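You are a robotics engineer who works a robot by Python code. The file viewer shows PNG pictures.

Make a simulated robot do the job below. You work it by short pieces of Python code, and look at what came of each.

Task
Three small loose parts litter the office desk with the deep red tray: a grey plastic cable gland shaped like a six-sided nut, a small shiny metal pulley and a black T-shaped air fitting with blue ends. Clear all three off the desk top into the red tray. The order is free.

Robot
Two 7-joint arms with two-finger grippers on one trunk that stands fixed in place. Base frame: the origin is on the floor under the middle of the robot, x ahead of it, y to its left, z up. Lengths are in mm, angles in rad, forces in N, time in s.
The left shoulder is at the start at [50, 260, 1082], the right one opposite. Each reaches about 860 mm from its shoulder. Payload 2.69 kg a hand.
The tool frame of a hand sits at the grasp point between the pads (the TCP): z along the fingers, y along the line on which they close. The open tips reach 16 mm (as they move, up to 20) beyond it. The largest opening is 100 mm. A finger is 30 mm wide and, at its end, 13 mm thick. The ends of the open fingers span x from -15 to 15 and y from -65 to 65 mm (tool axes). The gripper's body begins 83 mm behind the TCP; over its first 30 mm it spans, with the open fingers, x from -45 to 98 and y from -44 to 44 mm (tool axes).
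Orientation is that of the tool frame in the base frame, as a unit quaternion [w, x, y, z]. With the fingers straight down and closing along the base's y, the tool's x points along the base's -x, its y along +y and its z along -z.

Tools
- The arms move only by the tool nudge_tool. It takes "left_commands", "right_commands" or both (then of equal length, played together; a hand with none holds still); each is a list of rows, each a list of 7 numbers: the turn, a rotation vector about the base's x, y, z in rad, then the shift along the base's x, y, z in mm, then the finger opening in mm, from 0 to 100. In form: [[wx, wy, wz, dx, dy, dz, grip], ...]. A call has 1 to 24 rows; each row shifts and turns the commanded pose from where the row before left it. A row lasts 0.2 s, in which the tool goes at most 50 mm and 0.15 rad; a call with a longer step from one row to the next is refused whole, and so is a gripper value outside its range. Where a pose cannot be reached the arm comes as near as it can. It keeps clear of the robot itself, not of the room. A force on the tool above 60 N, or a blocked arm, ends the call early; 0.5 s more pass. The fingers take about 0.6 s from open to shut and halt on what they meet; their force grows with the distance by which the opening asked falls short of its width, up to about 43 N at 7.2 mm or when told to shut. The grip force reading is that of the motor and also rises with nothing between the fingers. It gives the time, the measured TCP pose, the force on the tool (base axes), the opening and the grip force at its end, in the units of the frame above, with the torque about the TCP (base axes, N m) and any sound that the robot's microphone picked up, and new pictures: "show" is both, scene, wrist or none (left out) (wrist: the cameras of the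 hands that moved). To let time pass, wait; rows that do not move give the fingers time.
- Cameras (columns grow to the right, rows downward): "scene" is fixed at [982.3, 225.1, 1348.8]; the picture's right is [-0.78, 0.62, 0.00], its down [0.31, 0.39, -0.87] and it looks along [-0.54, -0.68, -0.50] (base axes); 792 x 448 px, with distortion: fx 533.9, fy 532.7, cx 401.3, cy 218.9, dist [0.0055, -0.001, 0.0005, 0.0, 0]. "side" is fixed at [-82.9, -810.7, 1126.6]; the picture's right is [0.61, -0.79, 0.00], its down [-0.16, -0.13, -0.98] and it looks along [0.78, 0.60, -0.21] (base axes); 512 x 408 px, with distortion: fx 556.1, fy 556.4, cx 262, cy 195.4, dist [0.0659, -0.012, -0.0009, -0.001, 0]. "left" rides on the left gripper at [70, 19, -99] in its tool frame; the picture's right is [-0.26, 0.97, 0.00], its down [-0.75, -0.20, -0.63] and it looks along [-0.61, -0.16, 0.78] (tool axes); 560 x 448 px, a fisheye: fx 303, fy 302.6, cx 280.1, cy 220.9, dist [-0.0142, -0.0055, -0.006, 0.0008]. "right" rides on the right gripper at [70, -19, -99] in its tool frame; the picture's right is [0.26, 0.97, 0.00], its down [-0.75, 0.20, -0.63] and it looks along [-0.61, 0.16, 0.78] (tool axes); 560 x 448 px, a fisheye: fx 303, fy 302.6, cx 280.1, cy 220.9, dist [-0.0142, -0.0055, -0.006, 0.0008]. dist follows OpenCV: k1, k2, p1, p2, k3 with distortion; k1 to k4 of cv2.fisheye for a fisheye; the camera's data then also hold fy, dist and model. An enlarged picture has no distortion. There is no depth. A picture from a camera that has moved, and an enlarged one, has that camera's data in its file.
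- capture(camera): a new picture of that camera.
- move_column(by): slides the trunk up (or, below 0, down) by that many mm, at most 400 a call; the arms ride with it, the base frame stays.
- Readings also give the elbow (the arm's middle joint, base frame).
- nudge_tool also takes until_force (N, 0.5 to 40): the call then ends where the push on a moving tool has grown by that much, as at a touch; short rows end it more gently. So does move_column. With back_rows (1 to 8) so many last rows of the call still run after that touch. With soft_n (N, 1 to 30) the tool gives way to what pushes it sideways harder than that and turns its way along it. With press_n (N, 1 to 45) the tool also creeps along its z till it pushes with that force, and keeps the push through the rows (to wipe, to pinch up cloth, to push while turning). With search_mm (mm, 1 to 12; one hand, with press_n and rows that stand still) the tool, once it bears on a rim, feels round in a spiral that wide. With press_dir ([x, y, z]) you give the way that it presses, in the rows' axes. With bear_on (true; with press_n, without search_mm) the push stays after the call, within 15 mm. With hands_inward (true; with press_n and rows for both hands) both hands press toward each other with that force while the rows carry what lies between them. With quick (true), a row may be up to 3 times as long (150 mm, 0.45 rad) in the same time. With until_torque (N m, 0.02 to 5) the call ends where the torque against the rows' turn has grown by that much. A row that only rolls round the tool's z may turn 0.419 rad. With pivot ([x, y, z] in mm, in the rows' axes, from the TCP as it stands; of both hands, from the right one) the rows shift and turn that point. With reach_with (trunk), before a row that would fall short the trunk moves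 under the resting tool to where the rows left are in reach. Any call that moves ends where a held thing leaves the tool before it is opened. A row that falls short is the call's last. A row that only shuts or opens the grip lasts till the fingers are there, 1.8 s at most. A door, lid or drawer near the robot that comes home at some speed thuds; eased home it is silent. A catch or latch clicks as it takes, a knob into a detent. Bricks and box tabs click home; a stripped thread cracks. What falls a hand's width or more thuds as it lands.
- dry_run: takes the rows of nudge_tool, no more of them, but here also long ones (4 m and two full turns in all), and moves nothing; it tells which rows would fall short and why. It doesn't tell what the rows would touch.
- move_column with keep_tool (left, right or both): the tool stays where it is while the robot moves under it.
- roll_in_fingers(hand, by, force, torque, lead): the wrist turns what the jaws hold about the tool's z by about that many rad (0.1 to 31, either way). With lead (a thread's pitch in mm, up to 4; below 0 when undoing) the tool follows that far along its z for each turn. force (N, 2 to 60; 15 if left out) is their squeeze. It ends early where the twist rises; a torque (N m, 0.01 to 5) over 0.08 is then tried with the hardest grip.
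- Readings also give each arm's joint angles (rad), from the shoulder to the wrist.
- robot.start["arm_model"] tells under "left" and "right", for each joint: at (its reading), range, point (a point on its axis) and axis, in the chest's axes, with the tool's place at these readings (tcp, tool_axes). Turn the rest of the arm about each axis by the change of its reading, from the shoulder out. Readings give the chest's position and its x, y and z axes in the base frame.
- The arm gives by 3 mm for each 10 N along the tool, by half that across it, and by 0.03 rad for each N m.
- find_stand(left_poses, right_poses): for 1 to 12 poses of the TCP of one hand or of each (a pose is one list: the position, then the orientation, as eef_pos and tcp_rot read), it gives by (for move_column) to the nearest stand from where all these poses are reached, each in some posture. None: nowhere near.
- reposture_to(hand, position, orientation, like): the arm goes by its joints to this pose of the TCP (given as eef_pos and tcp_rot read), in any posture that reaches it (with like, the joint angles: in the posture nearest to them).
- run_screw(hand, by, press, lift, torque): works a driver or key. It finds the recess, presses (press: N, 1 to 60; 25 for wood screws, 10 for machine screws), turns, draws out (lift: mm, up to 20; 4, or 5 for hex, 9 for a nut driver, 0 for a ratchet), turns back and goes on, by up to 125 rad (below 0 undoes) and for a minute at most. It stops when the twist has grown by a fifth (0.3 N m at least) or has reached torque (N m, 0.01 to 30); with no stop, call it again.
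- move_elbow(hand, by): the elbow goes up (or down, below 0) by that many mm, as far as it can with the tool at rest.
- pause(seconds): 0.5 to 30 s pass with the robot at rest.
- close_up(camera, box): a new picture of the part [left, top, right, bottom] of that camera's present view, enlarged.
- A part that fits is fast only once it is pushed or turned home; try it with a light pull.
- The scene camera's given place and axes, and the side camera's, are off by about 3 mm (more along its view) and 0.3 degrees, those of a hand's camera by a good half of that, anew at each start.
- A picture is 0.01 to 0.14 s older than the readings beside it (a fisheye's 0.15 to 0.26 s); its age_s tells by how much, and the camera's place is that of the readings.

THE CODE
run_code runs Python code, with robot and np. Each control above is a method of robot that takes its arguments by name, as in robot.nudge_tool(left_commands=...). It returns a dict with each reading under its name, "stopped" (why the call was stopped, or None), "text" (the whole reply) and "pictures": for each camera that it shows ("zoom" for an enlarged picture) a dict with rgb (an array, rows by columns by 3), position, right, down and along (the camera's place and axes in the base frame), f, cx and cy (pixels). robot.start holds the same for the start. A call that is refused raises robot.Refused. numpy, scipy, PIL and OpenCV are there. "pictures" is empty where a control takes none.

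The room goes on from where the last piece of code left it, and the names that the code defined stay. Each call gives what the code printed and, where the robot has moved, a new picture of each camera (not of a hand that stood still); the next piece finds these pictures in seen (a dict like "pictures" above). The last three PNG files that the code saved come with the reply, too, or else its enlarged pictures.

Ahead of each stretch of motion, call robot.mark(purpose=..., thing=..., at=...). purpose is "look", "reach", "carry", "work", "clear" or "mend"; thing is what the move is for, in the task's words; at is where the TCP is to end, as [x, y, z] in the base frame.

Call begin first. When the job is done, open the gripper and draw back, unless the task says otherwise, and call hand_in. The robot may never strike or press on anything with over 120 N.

Request:
begin()

```text
The code runs in /workdir/runs/start0.
time_s: 0.0
left_eef_pos: [443.0, -40.0, 1096.3]
left_tcp_rot: [0.0, 0.0, 1.0, 0.001]
left_contact_force: [-0.5, -0.2, 0.2]
left_wrist_torque: [-0.01, -0.01, -0.01]
left_gripper_width: 99.8
left_grasp_force: 0.1
left_joint angles: [1.941, 0.035, -1.375, 1.299, -1.257, 1.859, -1.794]
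left_elbow: [358.5, 250.9, 1204.3]
right_eef_pos: [280.0, -344.1, 1171.2]
right_tcp_rot: [0.0, -0.001, 1.0, 0.001]
right_contact_force: [-0.2, 0.1, -0.7]
right_wrist_torque: [0.0, 0.0, 0.01]
right_gripper_width: 100.4
right_grasp_force: 0.1
right_joint angles: [0.089, 2.112, 0.637, 2.005, -0.728, 1.885, -2.405]
right_elbow: [50.1, -538.4, 1264.1]
trunk travel left (down, up): [-140.0, 183.0]
chest position: [0.4, -0.6, 1081.5]
chest axes: [[1.0, 0.0004, 0.0], [-0.0004, 1.0, 0.0], [0.0, 0.0, 1.0]]
at 0 s; pictures: scene, right, left, side
```

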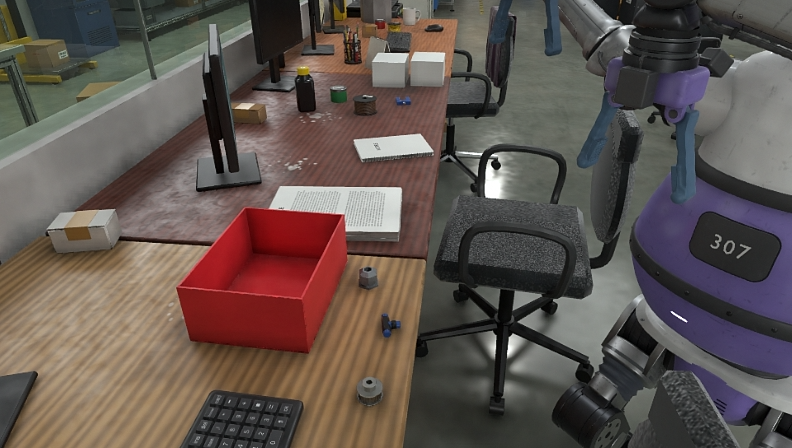

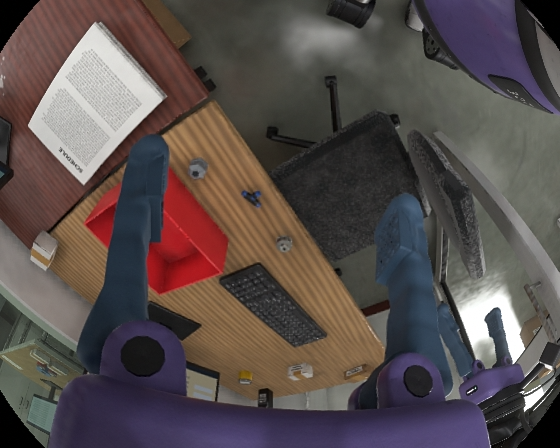

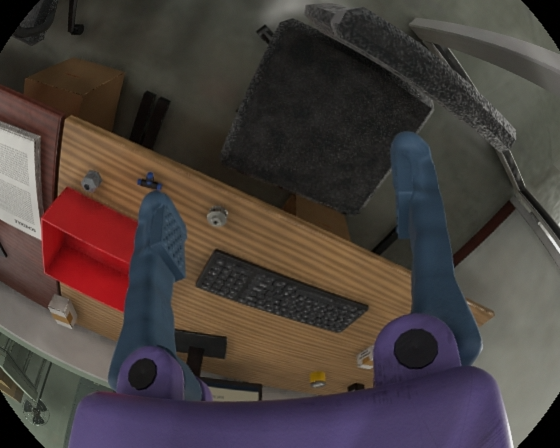

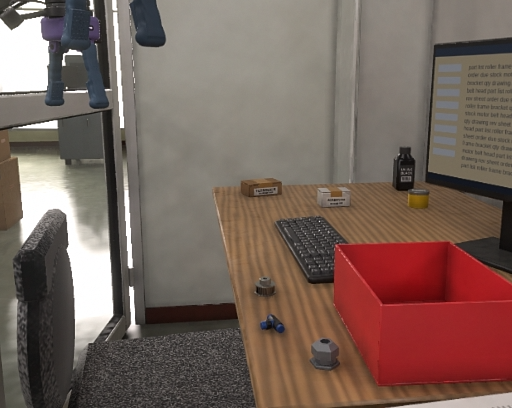

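```python
print(robot.start.keys())
for k,v in robot.start['pictures'].items():
    print(k,{a:(b if a!='rgb' else b.shape) for a,b in v.items()})
print(robot.start['arm_model'])
z1=robot.close_up(camera='scene',box=[320,250,440,420])
z2=robot.close_up(camera='side',box=[235,265,355,385])
print(z1['text'])
for z in (z1,z2):
    print({a:(b if a!='rgb' else b.shape) for a,b in z['pictures']['zoom'].items()})
```

```text
dict_keys(['stopped', 'text', 'time_s', 'left_eef_pos', 'left_tcp_rot', 'left_contact_force', 'left_wrist_torque', 'left_gripper_width', 'left_grasp_force', 'left_joint angles', 'left_elbow', 'right_eef_pos', 'right_tcp_rot', 'right_contact_force', 'right_wrist_torque', 'right_gripper_width', 'right_grasp_force', 'right_joint angles', 'right_elbow', 'trunk travel left (down, up)', 'chest position', 'chest axes', 'pictures', 'arm_model'])
scene {'position': array([ 982.3,  225.1, 1348.8]), 'right': array([-0.7827,  0.6223,  0.    ]), 'down': array([ 0.309 ,  0.3886, -0.868 ]), 'along': array([-0.5402, -0.6795, -0.4965]), 'f': 533.9, 'cx': 401.3, 'cy': 218.9, 'fy': 532.7, 'dist': array([ 0.0055, -0.001 ,  0.0005,  0.    ,  0.    ]), 'model': 'radial', 'age_s': 0.034, 'rgb': (448, 792, 3)}
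right {'position': array([ 211.5, -363.1, 1271.3]), 'right': array([-2.587e-01,  9.660e-01, -2.000e-04]), 'down': array([0.7509, 0.2012, 0.6292]), 'along': array([ 0.6077,  0.1626, -0.7773]), 'f': 303.0, 'cx': 280.1, 'cy': 220.9, 'fy': 302.6, 'dist': array([-0.0142, -0.0055, -0.006 ,  0.0008]), 'model': 'fisheye', 'age_s': 0.233, 'rgb': (448, 560, 3)}
left {'position': array([ 372.6,  -22.7, 1195.2]), 'right': array([ 0.2559,  0.9667, -0.002 ]), 'down': array([ 0.7513, -0.1976,  0.6298]), 'along': array([ 0.6084, -0.1626, -0.7768]), 'f': 303.0, 'cx': 280.1, 'cy': 220.9, 'fy': 302.6, 'dist': array([-0.0142, -0.0055, -0.006 ,  0.0008]), 'model': 'fisheye', 'age_s': 0.174, 'rgb': (448, 560, 3)}
side {'position': array([ -82.9, -810.7, 1126.6]), 'right': array([ 0.6092, -0.793 ,  0.    ]), 'down': array([-0.1629, -0.1251, -0.9787]), 'along': array([ 0.7761,  0.5962, -0.2054]), 'f': 556.1, 'cx': 262.0, 'cy': 195.4, 'fy': 556.4, 'dist': array([ 0.0659, -0.012 , -0.0009, -0.001 ,  0.    ]), 'model': 'radial', 'age_s': 0.026, 'rgb': (408, 512, 3)}
{'left': {'at': [1.94116, 0.03578, -1.37532, 1.29922, -1.25646, 1.85825, -1.79472], 'range': [[-1.15192, 2.96706], [-0.40143, 2.56563], [-2.56563, 2.56563], [0.03491, 2.51327], [-2.86234, 2.86234], [-2.00713, 2.00713], [-3.00197, 3.00197]], 'point': [[50.0, 191.4, 0.0], [50.0, 260.0, 0.0], [142.2, 263.5, 35.8], [356.7, 252.2, 123.3], [396.7, 162.4, 158.2], [443.2, -41.0, 220.0], [443.2, -41.0, 165.0]], 'axis': [[0.0, -1.0, 0.0], [-0.362, 0.0, 0.9322], [-0.9316, -0.0357, -0.3618], [0.3616, -0.1941, -0.9119], [-0.2137, 0.9348, -0.2837], [0.9749, 0.2228, 0.0], [0.0, 0.0002, 1.0]], 'slides': [False, False, False, False, False, False, False], 'tcp': [443.2, -41.0, 15.0], 'tool_axes': [[-1.0, -0.0008, 0.0], [-0.0008, 1.0, -0.0002], [0.0, -0.0002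, -1.0]]}, 'right': {'at': [0.08901, 2.11185, 0.63722, 2.00608, -0.72833, 1.88478, -2.40541], 'range': [[-1.15192, 2.96706], [-0.40143, 2.56563], [-2.56563, 2.56563], [0.03491, 2.51327], [-2.86234, 2.86234], [-2.00713, 2.00713], [-3.00197, 3.00197]], 'point': [[50.0, -191.4, 0.0], [50.0, -260.0, 0.0], [45.5, -344.9, 50.8], [50.0, -536.7, 180.9], [127.6, -484.2, 226.7], [280.9, -345.1, 294.0], [280.9, -345.1, 239.0]], 'axis': [[0.0, -1.0, 0.0], [-0.996, 0.0, -0.0889], [-0.0458, -0.8572, 0.513], [-0.6538, 0.414, 0.6334], [0.7041, 0.6393, 0.309], [-0.6723, 0.7403, 0.0004], [-0.0001, 0.0004, -1.0]], 'slides': [False, False, False, False, False, False, False], 'tcp': [280.8, -345.1, 89.0], 'tool_axes': [[-1.0, -0.0011, 0.0001], [-0.0011, 1.0, 0.0004], [-0.0001, 0.0004, -1.0]]}}
2.63 times; it has an f, cx and cy of its own
{'position': array([ 982.3,  225.1, 1348.8]), 'right': array([-0.7827,  0.6223,  0.    ]), 'down': array([ 0.309 ,  0.3886, -0.868 ]), 'along': array([-0.5402, -0.6795, -0.4965]), 'f': 1403.1, 'cx': 451.9, 'cy': -81.9, 'age_s': 0.034, 'rgb': (447, 792, 3)}
{'position': array([ -82.9, -810.7, 1126.6]), 'right': array([ 0.6092, -0.793 ,  0.    ]), 'down': array([-0.1629, -0.1251, -0.9787]), 'along': array([ 0.7761,  0.5962, -0.2054]), 'f': 1917.3, 'cx': 142.5, 'cy': -239.5, 'age_s': 0.026, 'rgb': (410, 512, 3)}
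at 0 s; pictures: 002_zoom.png, 003_zoom.png
```

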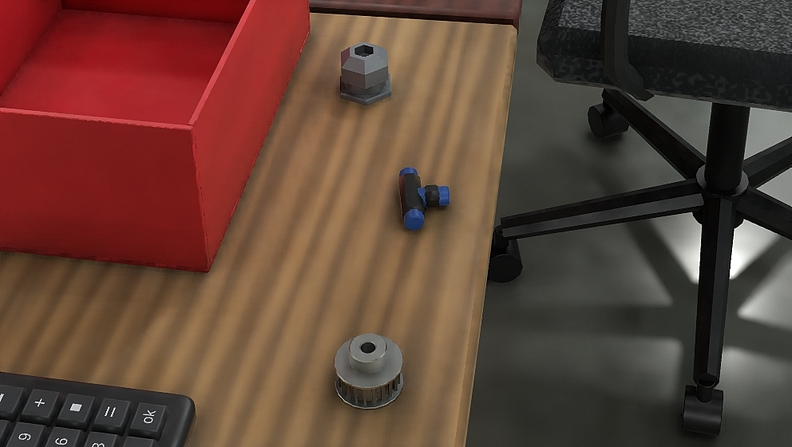

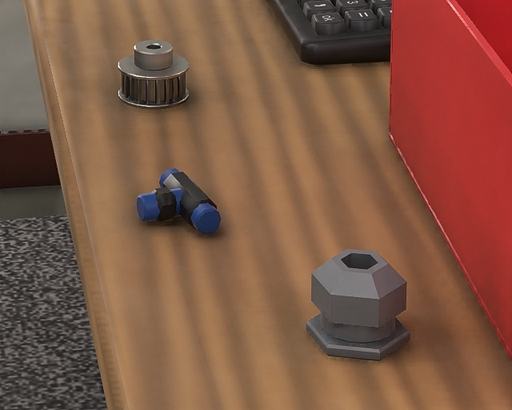

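```python
import cv2
from PIL import Image
from scipy.spatial.transform import Rotation as Rot
np.set_printoptions(precision=2,suppress=True)
def ray(p,u,v):
    K=np.array([[p['f'],0,p['cx']],[0,p.get('fy',p['f']),p['cy']],[0,0,1]])
    pt=np.array([[[u,v]]],float)
    if p.get('model')=='fisheye': x=cv2.fisheye.undistortPoints(pt,K,np.array(p['dist'],float))[0,0]
    elif 'dist' in p: x=cv2.undistortPoints(pt,K,np.array(p['dist'],float))[0,0]
    else: x=[(u-p['cx'])/p['f'],(v-p['cy'])/p['f']]
    d=p['right']*x[0]+p['down']*x[1]+p['along']
    return np.array(p['position'],float),d/np.linalg.norm(d)
def tri(*obs):
    A=np.zeros((3,3));b=np.zeros(3);rs=[ray(*o) for o in obs]
    for o,d in rs:
        M=np.eye(3)-np.outer(d,d);A+=M;b+=M@o
    X=np.linalg.solve(A,b)
    return X,[round(np.linalg.norm(np.cross(X-o,d)),1) for o,d in rs]
def onz(p,u,v,z):
    o,d=ray(p,u,v);return o+d*(z-o[2])/d[2]
def proj(p,X):
    X=np.atleast_2d(np.array(X,float))-p['position']
    c=np.stack([X@p['right'],X@p['down'],X@p['along']],1)
    K=np.array([[p['f'],0,p['cx']],[0,p.get('fy',p['f']),p['cy']],[0,0,1]])
    if p.get('model')=='fisheye': return cv2.fisheye.projectPoints(c[None],np.zeros(3),np.zeros(3),K,np.array(p['dist'],float))[0][0]
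    return cv2.projectPoints(c,np.zeros(3),np.zeros(3),K,np.array(p.get('dist',np.zeros(5)),float))[0][:,0]
S=robot.start['pictures']
Z1=z1['pictures']['zoom'];Z2=z2['pictures']['zoom']
print('gland top',tri((Z1,364,50),(Z2,359,260)))
print('pulley top',tri((Z1,368,347),(Z2,153,46)))
print('T stem',tri((Z1,444,196),(Z2,148,207)))
print('T ends',tri((Z1,408,175),(Z2,206,218)),tri((Z1,413,219),(Z2,171,180)))
print('tray')
print(tri((S['scene'],303,298),(S['side'],335,245)))
print(tri((S['scene'],345,215),(S['side'],383,304)))
print(tri((S['scene'],178,287),(S['side'],449,242)))
print('bot',tri((S['scene'],309,352),(S['side'],334,304)))
zs={}
for n,c,b in [('R','right',[175,145,305,265]),('L','left',[70,150,240,240]),('Rt','right',[75,150,245,300])]:
    zs[n]=robot.close_up(camera=c,box=b)['pictures']['zoom']
```

```text
gland top (array([ 525.49, -450.38,  776.98]), [np.float64(0.8), np.float64(0.8)])
pulley top (array([ 680.43, -229.64,  770.96]), [np.float64(1.4), np.float64(1.4)])
T stem (array([ 558.18, -319.22,  750.17]), [np.float64(1.7), np.float64(1.7)])
T ends (array([ 564.06, -348.28,  751.11]), [np.float64(0.9), np.float64(0.9)]) (array([ 586.83, -312.26,  751.39]), [np.float64(0.6), np.float64(0.6)])
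tray
(array([ 704.42, -360.04,  852.49]), [np.float64(0.6), np.float64(0.6)])
(array([ 517.74, -534.23,  853.59]), [np.float64(2.5), np.float64(2.5)])
(array([ 840.23, -503.76,  852.  ]), [np.float64(0.5), np.float64(0.5)])
bot (array([ 705.86, -359.39,  746.23]), [np.float64(1.4), np.float64(1.4)])
at 0 s; pictures: 004_zoom.png, 005_zoom.png, 006_zoom.png
```

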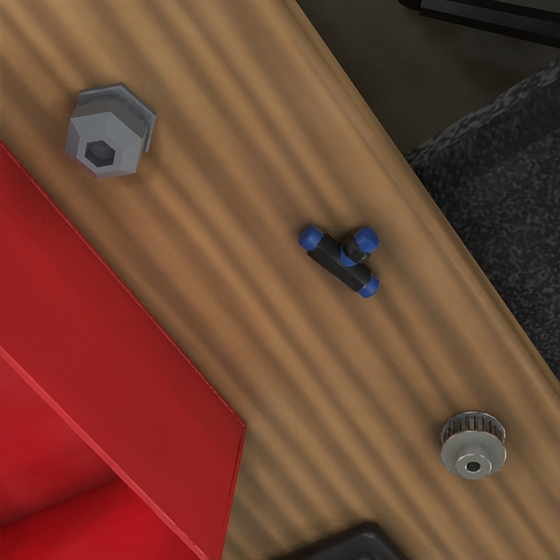

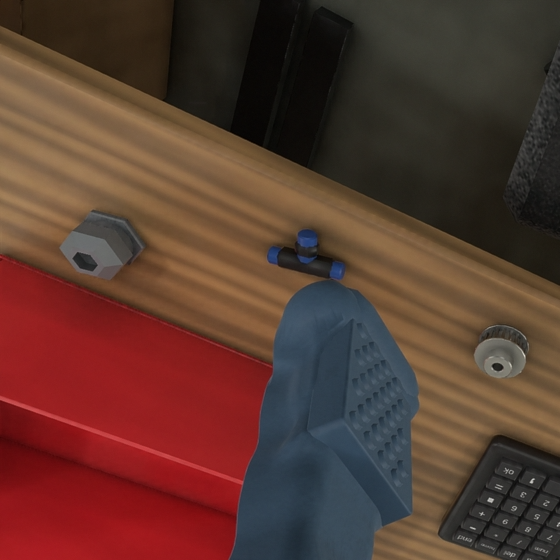

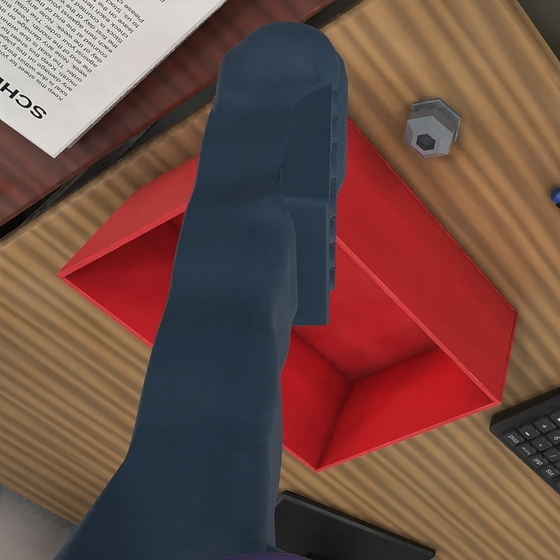

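```python
rough={'gland':[525,-450,762],'T':[570,-327,751],'pulley':[680,-230,758]}
ZZ={}
for n,X in rough.items():
    ims=[]
    for c in ['scene','side','right','left']:
        u,v=proj(S[c],X)[0]
        h=28
        z=robot.close_up(camera=c,box=[int(u-h),int(v-h),int(u+h),int(v+h)])['pictures']['zoom']
        uu,vv=proj(z,X)[0]
        # crop 300 and scale 2
        H=130
        x0=int(uu)-H;y0=int(vv)-H
        im=np.array(Image.fromarray(z['rgb']).crop((x0,y0,x0+2*H,y0+2*H)).resize((4*H,4*H),Image.BICUBIC))
        p=dict(z);p['rgb']=im;p['f']=z['f']*2;p['cx']=(z['cx']-x0+0.5)*2-0.5;p['cy']=(z['cy']-y0+.5)*2-.5
        ZZ[n,c]=p;ims.append(im);print(n,c,p['f'],np.linalg.norm(X-p['position'])/p['f'])
    Image.fromarray(np.vstack([np.hstack(ims[:2]),np.hstack(ims[2:])])).save(n+'.png')
```

```text
gland scene 8509.4 0.11805746565988907
gland side 8235.8 0.09657216271976465
gland right 4178.0 0.14464687269567256
gland left 3491.4 0.17966274083291012
T scene 8521.8 0.10704708145121579
T side 8211.4 0.10901484371460442
T right 4178.0 0.15147926279122803
T left 4178.0 0.13726176004445678
pulley scene 8521.8 0.09442868785846813
pulley side 8174.8 0.12565177194503263
pulley right 4178.0 0.1693611313770614
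pulley left 4178.0 0.1372060308194919
at 0 s; pictures: gland.png, T.png, pulley.png
```

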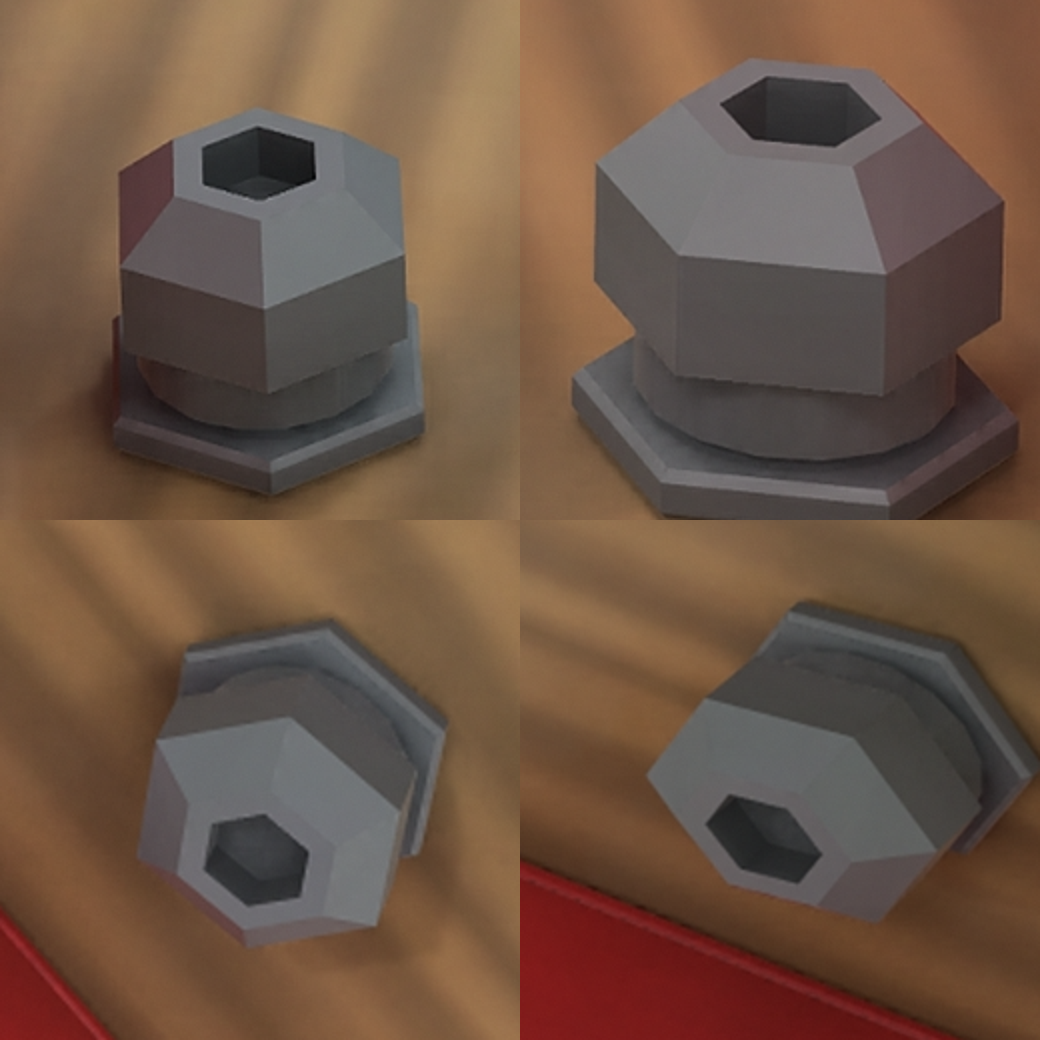

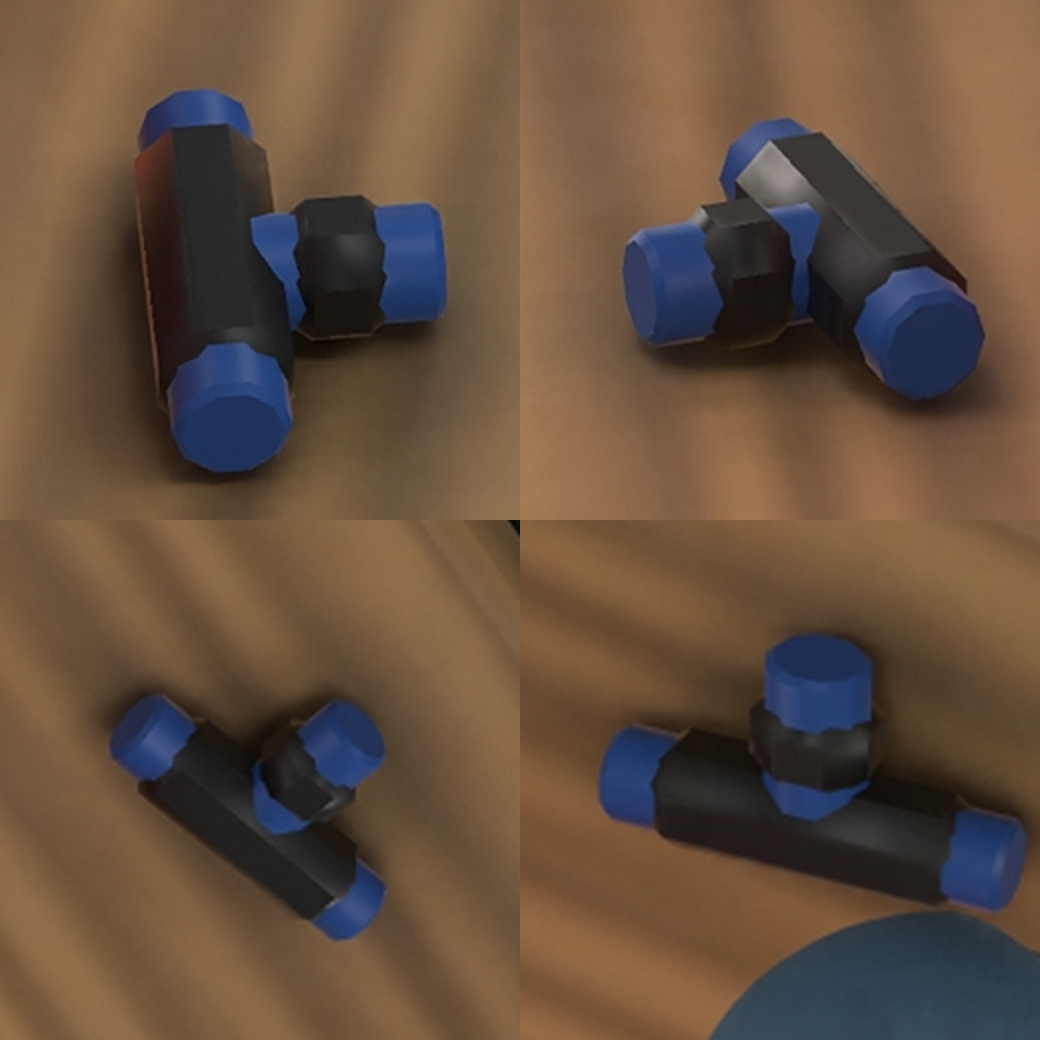

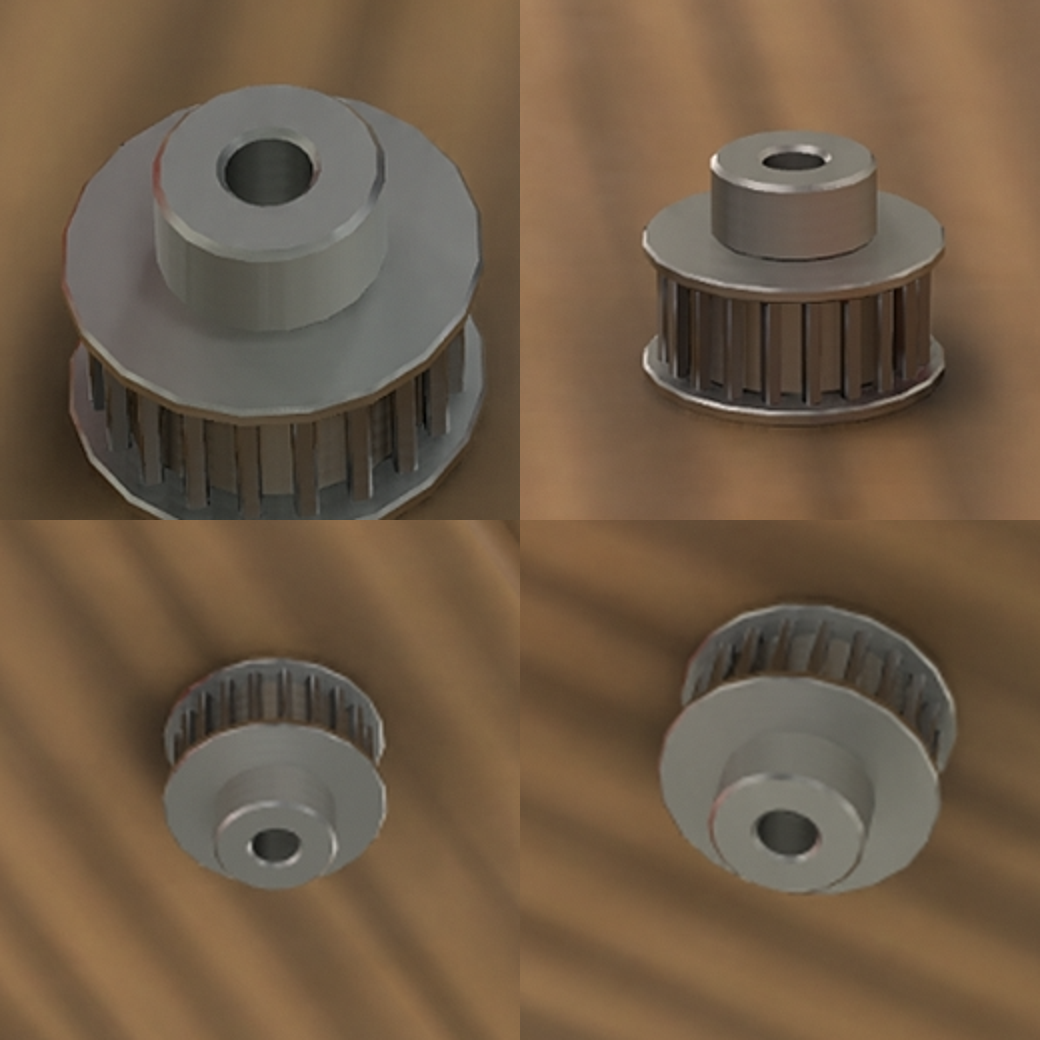

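```python
def o(n,u,v):
    c=[['scene','side'],['right','left']][int(v>=520)][int(u>=520)]
    return (ZZ[n,c],u%520,v%520)
def T4(n,*pts): return tri(*[o(n,*p) for p in pts])
gt=T4('gland',(259,164),(800,111),(256,860),(764,840));print('gland top',gt)
pt=T4('pulley',(269,167),(794,157),(275,845),(787,829));print('pulley top',pt)
# hexagon hole corners
for pts in ([(259,127),(314,145),(315,181),(261,200),(203,183),(203,147)],[(720,104),(766,77),(848,83),(881,118),(836,147),(752,140)],[(210,824),(263,813),(308,848),(303,896),(249,906),(204,871)],[(737,796),(793,810),(822,854),(793,884),(736,869),(707,825)]):
    P=np.array([onz(*o('gland',*p),gt[0][2]) for p in pts]);c=P.mean(0);d=P-c
    print(c,np.degrees(np.arctan2(d[:,1],d[:,0]))%60,np.linalg.norm(d,axis=1))
# T
print('stem end',T4('T',(640,290),(352,730),(818,657),(440,262)))
print('endA',T4('T',(928,350),(135,722),(608,775)))
print('endB',T4('T',(232,432),(1012,866)))
print('top flat A',T4('T',(200,126),(912,257),(168,778)))
print('top flat B',T4('T',(222,327),(797,136),(322,907)))
# gland heights, from side camera using vertical edge
def height(ob,xy):
    O,d=ray(*ob);t=((np.array(xy)-O[:2])@d[:2])/(d[:2]@d[:2]);return O+t*d
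print('nut corner',T4('gland',(885,274),(158,741)),T4('gland',(680,255),(291,716),(708,699)))
print('base corner',T4('gland',(334,621),(803,601),(661,512)))
for p in [(885,274),(884,395)]: print(height(o('gland',*p),[513,-465]))
print('tray')
R_=zs['Rt']
print(tri((S['scene'],303,298),(S['side'],335,245),(R_,502,403)))
print(tri((S['scene'],178,287),(S['side'],449,242),(R_,318,470)))
print(tri((S['scene'],245,208),(R_,57,276)))
print('bot',tri((Z1,209,271),(Z2,390,137),(R_,517,309)))
for c,b in [('scene',[165,190,365,365])]:
    zt=robot.close_up(camera=c,box=b)['pictures']['zoom']
```

```text
gland top (array([ 527.78, -447.84,  776.05]), [np.float64(2.2), np.float64(1.9), np.float64(0.9), np.float64(1.9)])
pulley top (array([ 680.74, -228.28,  770.68]), [np.float64(1.0), np.float64(2.5), np.float64(1.1), np.float64(2.2)])
[ 525.   -449.83  776.05] [54.78 52.88 54.04 56.29 53.03 54.93] [7.44 7.25 7.51 7.27 7.39 7.53]
[ 527.57 -450.06  776.05] [56.12 56.93 56.06 57.13 56.74 55.89] [7.43 7.36 7.63 7.4  7.51 7.64]
[ 528.64 -447.41  776.05] [58.5  57.8  58.99 58.68 57.27 58.08] [7.56 7.48 7.53 7.73 7.5  7.57]
[ 527.48 -444.98  776.05] [49.16 53.02 56.89 49.54 52.26 56.01] [7.09 7.89 7.32 7.27 7.92 7.33]
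stem end (array([ 556.77, -315.85,  750.03]), [np.float64(1.8), np.float64(1.1), np.float64(1.8), np.float64(1.7)])
endA (array([ 565.34, -348.37,  749.  ]), [np.float64(0.8), np.float64(1.0), np.float64(0.8)])
endB (array([ 588.55, -306.7 ,  751.22]), [np.float64(1.0), np.float64(1.0)])
top flat A (array([ 568.1 , -342.55,  757.47]), [np.float64(1.5), np.float64(2.3), np.float64(1.5)])
top flat B (array([ 585.2 , -315.42,  757.7 ]), [np.float64(1.2), np.float64(2.0), np.float64(1.4)])
nut corner (array([ 519.79, -463.53,  766.98]), [np.float64(0.4), np.float64(0.4)]) (array([ 510.79, -446.59,  766.81]), [np.float64(1.1), np.float64(0.4), np.float64(1.2)])
base corner (array([ 508.95, -446.25,  741.97]), [np.float64(0.6), np.float64(1.3), np.float64(1.1)])
[ 514.23 -467.14  770.67]
[ 514.33 -467.32  758.82]
tray
(array([ 706.4 , -356.89,  853.38]), [np.float64(1.5), np.float64(2.7), np.float64(2.5)])
(array([ 841.03, -501.69,  852.02]), [np.float64(1.0), np.float64(2.1), np.float64(2.3)])
(array([ 653.91, -674.8 ,  853.77]), [np.float64(0.4), np.float64(0.4)])
bot (array([ 705.98, -358.58,  743.96]), [np.float64(0.4), np.float64(2.1), np.float64(1.7)])
at 0 s; pictures: 019_zoom.png
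```

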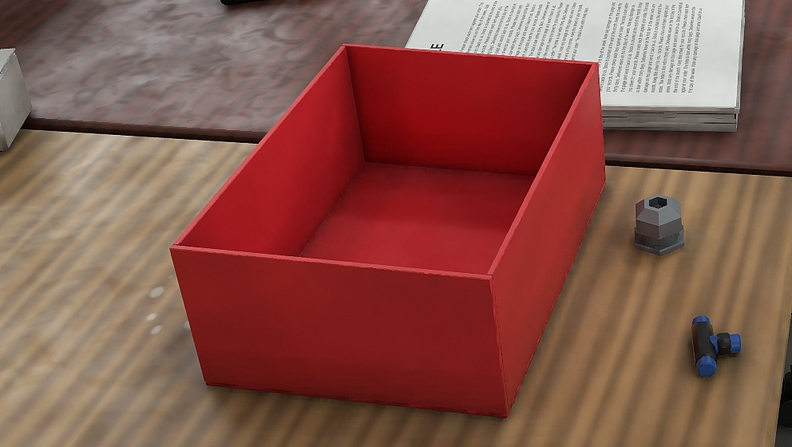

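```python
g1=robot.close_up(camera='scene',box=[560,0,750,215])['pictures']['zoom']
g2=robot.close_up(camera='side',box=[0,0,180,130])['pictures']['zoom']
g3=robot.close_up(camera='right',box=[420,280,560,448])['pictures']['zoom']
print('kbd corner',onz(Z1,195,400,755),onz(Z2,303,60,742))
print('chair back top', tri((S['scene'],668,372),(S['side'],22,250)))
print(robot.dry_run(right_commands=[[0,0,-0.82,370,-176,-405,60]])['text'])
```

```text
kbd corner [ 765.02 -268.08  755.  ] [ 777.64 -262.94  742.  ]
chair back top (array([394.44,  51.84, 838.8 ]), [np.float64(9.3), np.float64(9.3)])
right hand would fall short: row 1 (row 1: joint 1, 2 at its end (1 is at the shoulder); short by 86.0 mm and 0.122 rad; no clear posture reaches the last pose from here; it does with the tool turned by [-0.017, -0.524, 0.0] rad about the base axes; with reach_with the robot looks for a place from which the rows are in reach)
at 0 s; pictures: scene, side, 020_zoom.png, 021_zoom.png, 022_zoom.png
```

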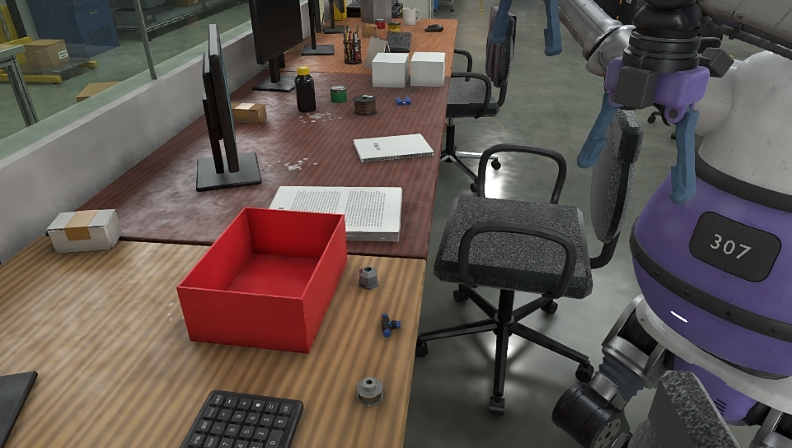

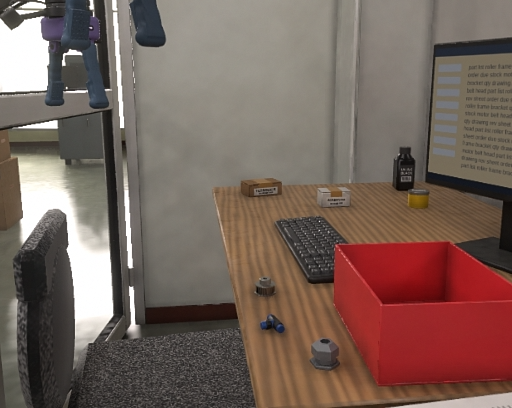

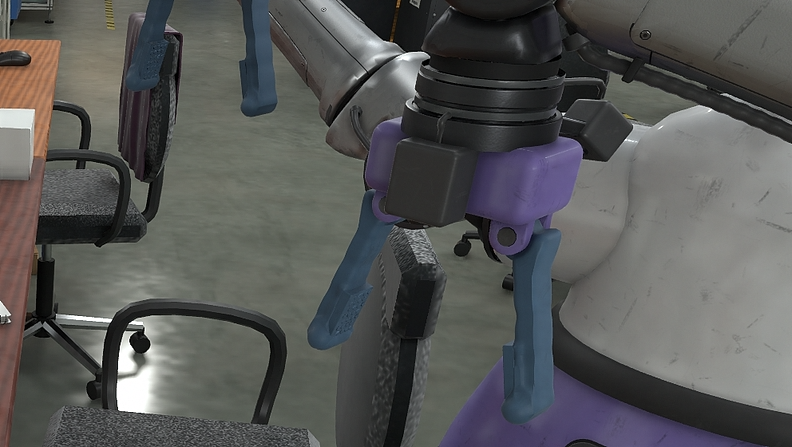

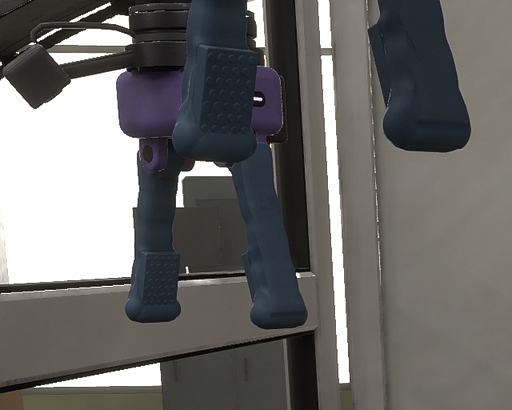

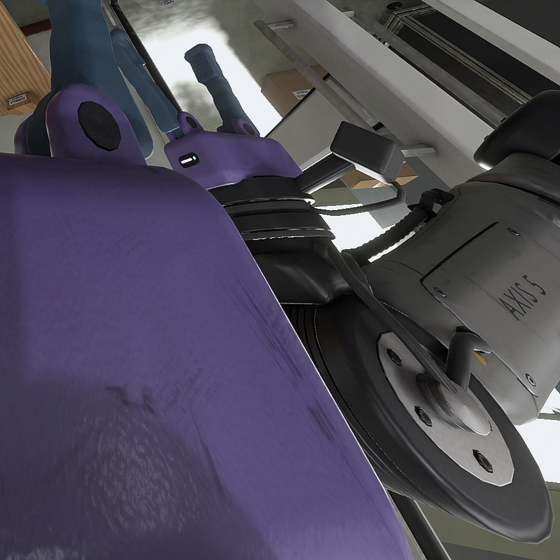

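```python
from scipy.spatial.transform import Slerp
def Rq(q): return Rot.from_quat([q[1],q[2],q[3],q[0]])
def qR(R): q=R.as_quat(); return [q[3],q[0],q[1],q[2]]
def ori(psi,th):
    psi,th=np.radians([psi,th]);h=np.array([np.cos(psi),np.sin(psi),0]);up=np.array([0,0,1.])
    x=h*np.cos(th)+up*np.sin(th);z=h*np.sin(th)-up*np.cos(th)
    return Rot.from_matrix(np.stack([x,np.cross(z,x),z],1))
A=np.array([706,-357.5]);B=np.array([518.5,-532]);C=np.array([654,-675]);D=np.array([841,-502])
tv=(A-B)/np.linalg.norm(A-B);sv=np.array([tv[1],-tv[0]])
def tray(s,t,z): return np.r_[B+s*sv+t*tv,z]
def box(x0,x1,y0,y1,z0,z1):
    g=np.meshgrid(*[np.linspace(a,b,max(2,int((b-a)/6))) for a,b in((x0,x1),(y0,y1),(z0,z1))]);return np.stack([a.ravel() for a in g],1)
def handpts(g):
    w=max(g/2+15,44)
    return np.vstack([box(-15,15,-w,w,-83,20),box(-45,98,-44,44,-125,-83),box(-50,50,-50,50,-260,-125)])
def clear(p,R,g):
    P=R.apply(handpts(g))+p;s=(P[:,:2]-B)@sv;t=(P[:,:2]-B)@tv;z=P[:,2]
    best=1e9
    for s0,s1,t0,t1 in[(0,4,0,256),(193,197,0,256),(0,197,0,4),(0,197,252,256)]:
        d=np.sqrt(np.maximum(0,np.maximum(s0-s,s-s1))**2+np.maximum(0,np.maximum(t0-t,t-t1))**2+np.maximum(0,z-854)**2);best=min(best,d.min())
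    return best
state=robot.start
def cur(): return np.array(state['right_eef_pos'],float),Rq(state['right_tcp_rot'])
def torows(p,R,poses):
    rows=[]
    for p2,R2,g in poses:
        rows.append([*(R2*R.inv()).as_rotvec(),*(np.array(p2)-p),g]);p,R=np.array(p2,float),R2
    return [[float(a) for a in r] for r in rows]
plan=[([490,-445,870],ori(-4,25),60),([527,-448,766],ori(-4,25),60),([510,-448,910],ori(-4,25),30),(tray(95,125,910),ori(-35,25),30),(tray(100,125,769),ori(-35,25),50),(tray(95,125,910),ori(-35,25),50),
([577,-328,900],ori(-31,10),70),([577,-328,765],ori(-31,10),70),([577,-328,900],ori(-31,10),70),(tray(85,70,910),ori(-40,12),50),(tray(85,70,768),ori(-40,12),60),(tray(85,70,910),ori(-40,12),50),
([660,-228,900],ori(-15,25),60),([680,-228,765],ori(-15,25),60),([660,-228,900],ori(-15,25),60),(tray(100,182,910),ori(-35,25),30),(tray(100,182,769),ori(-35,25),50)]
for i,(p,R,g) in enumerate(plan): print(i+1,np.array(p),round(clear(np.array(p),R,g),1))
r=robot.dry_run(right_commands=torows(*cur(),plan));print(r['text'],r.keys())
print('chair2 foot',onz(S['scene'],505,328,100))
print('monitor base',onz(S['scene'],37,374,750),onz(S['side'],455,246,750))
```

```text
1 [ 490 -445  870] 36.5
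2 [ 527 -448  766] 8.9
3 [ 510 -448  910] 48.6
4 [ 674.72 -516.38  910.  ] 80.5
5 [ 678.13 -520.04  769.  ] 1.0
6 [ 674.72 -516.38  910.  ] 80.5
7 [ 577 -328  900] 83.3
8 [ 577 -328  765] 20.8
9 [ 577 -328  900] 83.3
10 [ 627.65 -546.53  910.  ] 39.4
11 [ 627.65 -546.53  768.  ] 11.9
12 [ 627.65 -546.53  910.  ] 39.4
13 [ 660 -228  900] 94.6
14 [ 680 -228  765] 79.3
15 [ 660 -228  900] 94.6
16 [ 719.86 -481.21  910.  ] 42.2
17 [ 719.86 -481.21  769.  ] 1.0
right hand would fall short: row 1, 2, 3, 4, 5, 6, 7, 8, 9, 10, 11, 12, 13, 14, 15, 16, 17 (row 1: joint 6, 7 at its end (1 is at the shoulder); short by 286.0 mm and 2.321 rad; another posture of the arm reaches the last pose; with reach_with the robot looks for a place from which the rows are in reach) dict_keys(['stopped', 'text', 'right hand would fall short', 'pictures'])
chair2 foot [-182.72 -662.58  100.  ]
monitor base [1047.83 -567.3   750.  ] [1161.9  -411.41  750.  ]
at 0 s; pictures: scene, side
```

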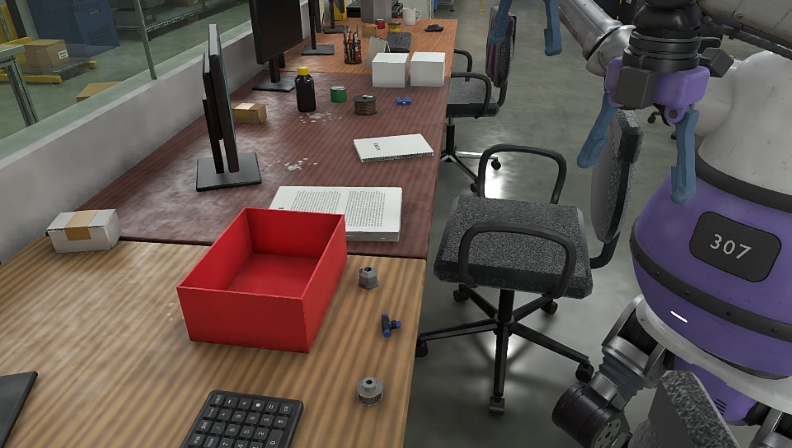

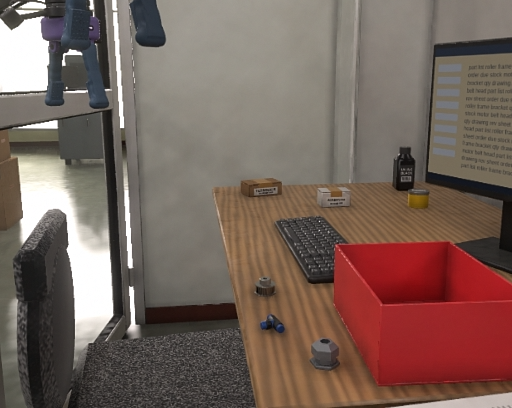

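```python
_hp={}
def handpts(g):
    if g not in _hp:
        w=max(g/2+15,44)
        c=box(-48,48,-48,48,-260,-113);c=c[np.hypot(c[:,0],c[:,1])<=48]
        _hp[g]=np.vstack([box(-15,15,-w,w,-83,20),box(-45,98,-44,44,-113,-83),box(40,100,-44,10,-130,-113),c])
    return _hp[g]
for th in(15,20,25,30): print('gland',th,[round(clear(np.array([527,-448,z]),ori(-4,th),60),1) for z in (764,767,770)])
for th in(0,5,10,15): print('T',th,round(clear(np.array([577,-328,765]),ori(-31,th),70),1))
for psi in(-47,-35):
  for th in(10,15,20,25):
    print(psi,th,[(s,round(clear(tray(s,125,769),ori(psi,th),60))) for s in range(70,141,10)])
plan=[([390,-400,1030],ori(88,10),60)]+plan
print(robot.dry_run(right_commands=torows(*cur(),plan))['text'])
```

```text
gland 15 [np.float64(5.4), np.float64(8.0), np.float64(10.6)]
gland 20 [np.float64(9.7), np.float64(9.7), np.float64(9.7)]
gland 25 [np.float64(8.9), np.float64(8.9), np.float64(8.9)]
gland 30 [np.float64(8.2), np.float64(8.2), np.float64(8.2)]
T 0 3.1
T 5 10.7
T 10 20.8
T 15 31.6
-47 10 [(70, 6), (80, 15), (90, 25), (100, 18), (110, 14), (120, 12), (130, 10), (140, 9)]
-47 15 [(70, 0), (80, 7), (90, 16), (100, 26), (110, 23), (120, 20), (130, 17), (140, 15)]
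-47 20 [(70, 0), (80, 0), (90, 8), (100, 16), (110, 26), (120, 28), (130, 25), (140, 21)]
-47 25 [(70, 0), (80, 0), (90, 0), (100, 7), (110, 17), (120, 27), (130, 33), (140, 28)]
-35 10 [(70, 0), (80, 8), (90, 17), (100, 14), (110, 13), (120, 11), (130, 9), (140, 7)]
-35 15 [(70, 0), (80, 0), (90, 9), (100, 18), (110, 21), (120, 18), (130, 15), (140, 12)]
-35 20 [(70, 0), (80, 0), (90, 0), (100, 10), (110, 19), (120, 25), (130, 22), (140, 18)]
-35 25 [(70, 0), (80, 0), (90, 0), (100, 0), (110, 10), (120, 20), (130, 29), (140, 22)]
right hand would fall short: row 6, 7, 9, 12, 13, 14, 15, 16, 17, 18 (row 6: joint 1, 2 at its end (1 is at the shoulder); short by 89.0 mm and 0.0 rad; another posture of the arm reaches the last pose; with reach_with the robot looks for a place from which the rows are in reach)
at 0 s; pictures: scene, side
```

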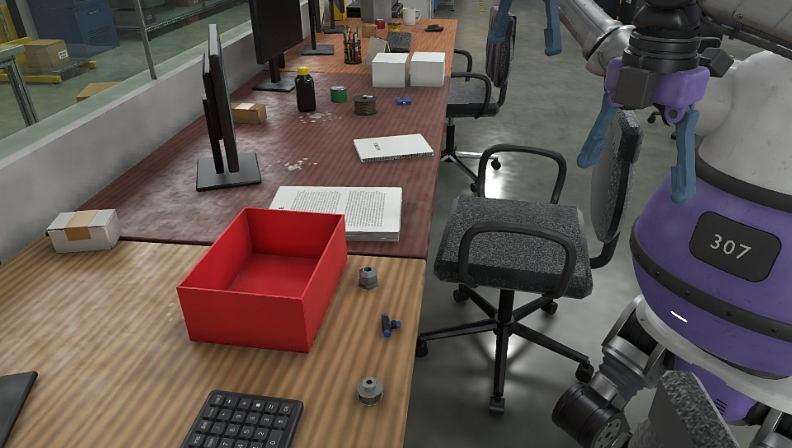

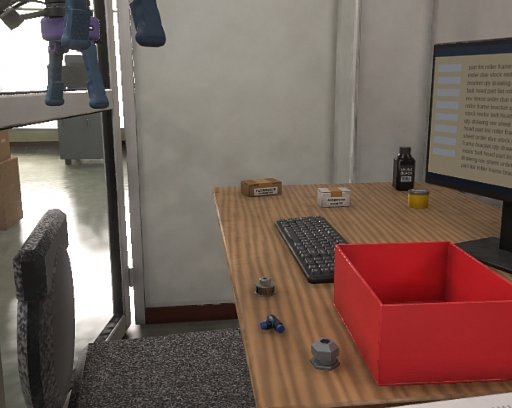

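```python
from scipy.optimize import least_squares
M=robot.start['arm_model']['right'];q0=np.array(M['at']);lim=np.array(M['range'])
chest=np.array(robot.start['chest position'])
def fk(q):
    R=np.eye(3);t=np.zeros(3);pts=[]
    for i in range(7):
        p=np.array(M['point'][i]);a=np.array(M['axis'][i]);a=a/np.linalg.norm(a)
        pts.append(R@p+t+chest)
        Ri=Rot.from_rotvec(a*(q[i]-q0[i])).as_matrix()
        t=t+R@(p-Ri@p);R=R@Ri
    return R@np.array(M['tcp'])+t+chest,Rot.from_matrix(R@np.array(M['tool_axes']).T),pts
def ik(p,R,seed,w=2):
    def f(q):
        a,b,_=fk(q);return np.r_[a-p,300*(b*R.inv()).as_rotvec(),w*(q-seed)]
    s=least_squares(f,np.clip(seed,lim[:,0]+.01,lim[:,1]-.01),bounds=(lim[:,0],lim[:,1]));return s.x,np.linalg.norm(s.fun[:6])
for psi in(-4,-64):
  for th in(15,20,25): print('gland',psi,th,[round(clear(np.array([527,-448,z]),ori(psi,th),56),1) for z in (764,767,770)])
plan=[([490,-445,870],ori(-4,22),56),([527,-448,767],ori(-4,22),56),([510,-448,910],ori(-4,22),30),(tray(100,125,910),ori(-45,22),30),(tray(115,125,770),ori(-45,22),50),
([577,-328,900],ori(-31,10),70),([577,-328,765],ori(-31,10),70),(tray(85,70,910),ori(-45,12),50),(tray(93,68,768),ori(-45,12),60),
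([660,-228,900],ori(-15,28),60),([680,-228,765],ori(-15,28),60),(tray(110,182,910),ori(-45,28),30),(tray(125,182,769),ori(-45,28),50)]
for seed in([1.2,1.0,1.3,1.3,-1.3,1,0],[1.2,1.0,-1.3,1.3,1.3,1,0],[1.0,.9,1.0,1.3,-1.3,1,0]):
    q=np.array(seed,float);print('seed',seed)
    for p,R,g in plan:
        q,e=ik(np.array(p),R,q);print(q,round(e,1),fk(q)[2][3],round(clear(np.array(p),R,g)))
```

```text
gland -4 15 [np.float64(5.4), np.float64(8.0), np.float64(10.7)]
gland -4 20 [np.float64(10.1), np.float64(10.4), np.float64(10.4)]
gland -4 25 [np.float64(9.6), np.float64(9.6), np.float64(9.6)]
gland -64 15 [np.float64(7.7), np.float64(10.5), np.float64(13.4)]
gland -64 20 [np.float64(13.7), np.float64(16.5), np.float64(19.4)]
gland -64 25 [np.float64(20.2), np.float64(21.8), np.float64(21.8)]
seed [1.2, 1.0, 1.3, 1.3, -1.3, 1, 0]
[ 0.4   0.97 -0.1   1.92 -2.19  1.72  0.41] 0.0 [ 142.11 -531.48  915.66] 38
[ 0.35  0.85 -0.22  1.71 -2.34  1.48  0.32] 0.0 [ 145.18 -506.7   882.15] 10
[ 0.59  0.94 -0.16  1.85 -2.18  1.81  0.38] 0.0 [ 175.17 -526.12  929.12] 48
[ 1.21  0.57 -0.48  0.85 -2.69  1.64  0.66] 0.1 [ 321.26 -431.29  999.13] 82
[ 1.1   0.5  -0.5   0.58 -2.7   1.3   0.64] 0.0 [ 320.26 -410.29  962.93] 26
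[ 1.02  0.61 -0.62  1.52 -2.29  2.01  1.  ] 0.0 [ 295.43 -439.75  950.54] 83
[ 0.8   0.61 -0.68  1.46 -2.39  1.73  0.99] 0.0 [ 260.94 -439.47  899.93] 21
[ 1.23  0.73 -0.62  0.89 -2.39  1.75  0.66] 0.0 [ 295.02 -472.25 1013.3 ] 40
[ 1.05  0.68 -0.62  0.74 -2.4   1.46  0.63] 0.0 [ 287.61 -457.91  962.8 ] 18
[ 1.1   0.42 -0.8   1.42 -2.53  1.7   0.85] 0.0 [ 331.37 -380.58  955.22] 95
[ 0.95  0.37 -0.87  1.22 -2.63  1.4   0.85] 0.0 [ 312.8  -365.48  909.94] 81
[ 1.35  0.49 -0.76  0.65 -2.6   1.45  0.76] 0.0 [ 344.13 -403.32 1030.11] 41
[ 1.31  0.31 -0.77  0.13 -2.61  1.01  0.67] 3.2 [ 362.1  -347.67 1014.06] 25
seed [1.2, 1.0, -1.3, 1.3, 1.3, 1, 0]
[ 1.38  1.4  -1.43  1.92 -1.84  1.23  0.63] 0.1 [ 126.24 -582.16 1069.99] 38
[ 1.22  1.25 -1.52  1.71 -1.95  1.    0.64] 0.0 [ 166.94 -567.26 1040.69] 10
[ 1.44  1.34 -1.37  1.85 -1.79  1.33  0.59] 0.0 [ 143.65 -577.67 1073.7 ] 48
[ 1.55  0.76 -1.44  0.85 -1.95  1.4   0.89] 0.0 [ 303.84 -472.84 1078.44] 82
[ 1.33  0.63 -1.45  0.58 -1.94  1.12  0.82] 0.0 [ 320.59 -439.94 1017.29] 26
[ 1.51  0.84 -1.42  1.52 -1.78  1.61  1.2 ] 0.0 [ 285.25 -492.98 1070.16] 83
[ 1.3   0.81 -1.51  1.46 -1.91  1.36  1.23] 0.0 [ 283.66 -486.16 1018.23] 21
[ 1.55  0.87 -1.41  0.89 -1.82  1.52  0.79] 0.0 [ 278.61 -499.78 1080.13] 40
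[ 1.31  0.8  -1.43  0.74 -1.81  1.25  0.75] 0.0 [ 287.86 -482.71 1021.76] 18
[ 1.5   0.58 -1.46  1.42 -2.08  1.41  1.11] 0.0 [ 336.45 -425.25 1062.74] 95
[ 1.3   0.49 -1.54  1.22 -2.2   1.16  1.13] 0.0 [ 339.99 -399.48 1003.15] 81
[ 1.54  0.57 -1.42  0.65 -2.07  1.31  0.89] 0.0 [ 338.25 -423.05 1075.01] 41
[ 1.35  0.33 -1.39  0.13 -2.03  0.98  0.71] 3.2 [ 362.13 -348.02 1014.66] 25
seed [1.0, 0.9, 1.0, 1.3, -1.3, 1, 0]
[ 0.41  1.   -0.12  1.92 -2.16  1.69  0.42] 0.0 [ 139.93 -536.84  923.5 ] 38
[ 0.36  0.88 -0.25  1.71 -2.32  1.46  0.33] 0.0 [ 144.82 -511.69  888.29] 10
[ 0.59  0.97 -0.18  1.85 -2.15  1.79  0.4 ] 0.0 [ 172.7  -530.68  935.26] 48
[ 1.22  0.58 -0.51  0.85 -2.66  1.64  0.67] 0.1 [ 320.48 -433.34 1000.83] 82
[ 1.1   0.51 -0.52  0.58 -2.68  1.3   0.65] 0.0 [ 319.97 -411.7   964.09] 26
[ 1.02  0.61 -0.62  1.52 -2.29  2.01  1.  ] 0.0 [ 295.43 -439.75  950.54] 83
[ 0.8   0.61 -0.68  1.46 -2.39  1.73  0.99] 0.0 [ 260.94 -439.47  899.93] 21
[ 1.23  0.73 -0.62  0.89 -2.39  1.75  0.66] 0.0 [ 295.02 -472.25 1013.3 ] 40
[ 1.05  0.68 -0.62  0.74 -2.4   1.46  0.63] 0.0 [ 287.61 -457.91  962.8 ] 18
[ 1.1   0.42 -0.8   1.42 -2.53  1.7   0.85] 0.0 [ 331.37 -380.59  955.22] 95
[ 0.95  0.37 -0.87  1.22 -2.63  1.4   0.85] 0.0 [ 312.81 -365.48  909.94] 81
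[ 1.35  0.49 -0.76  0.65 -2.6   1.45  0.76] 0.0 [ 344.13 -403.32 1030.12] 41
[ 1.31  0.31 -0.77  0.13 -2.61  1.01  0.67] 3.2 [ 362.1  -347.67 1014.06] 25
at 0 s; pictures: none, as the robot has not moved
```

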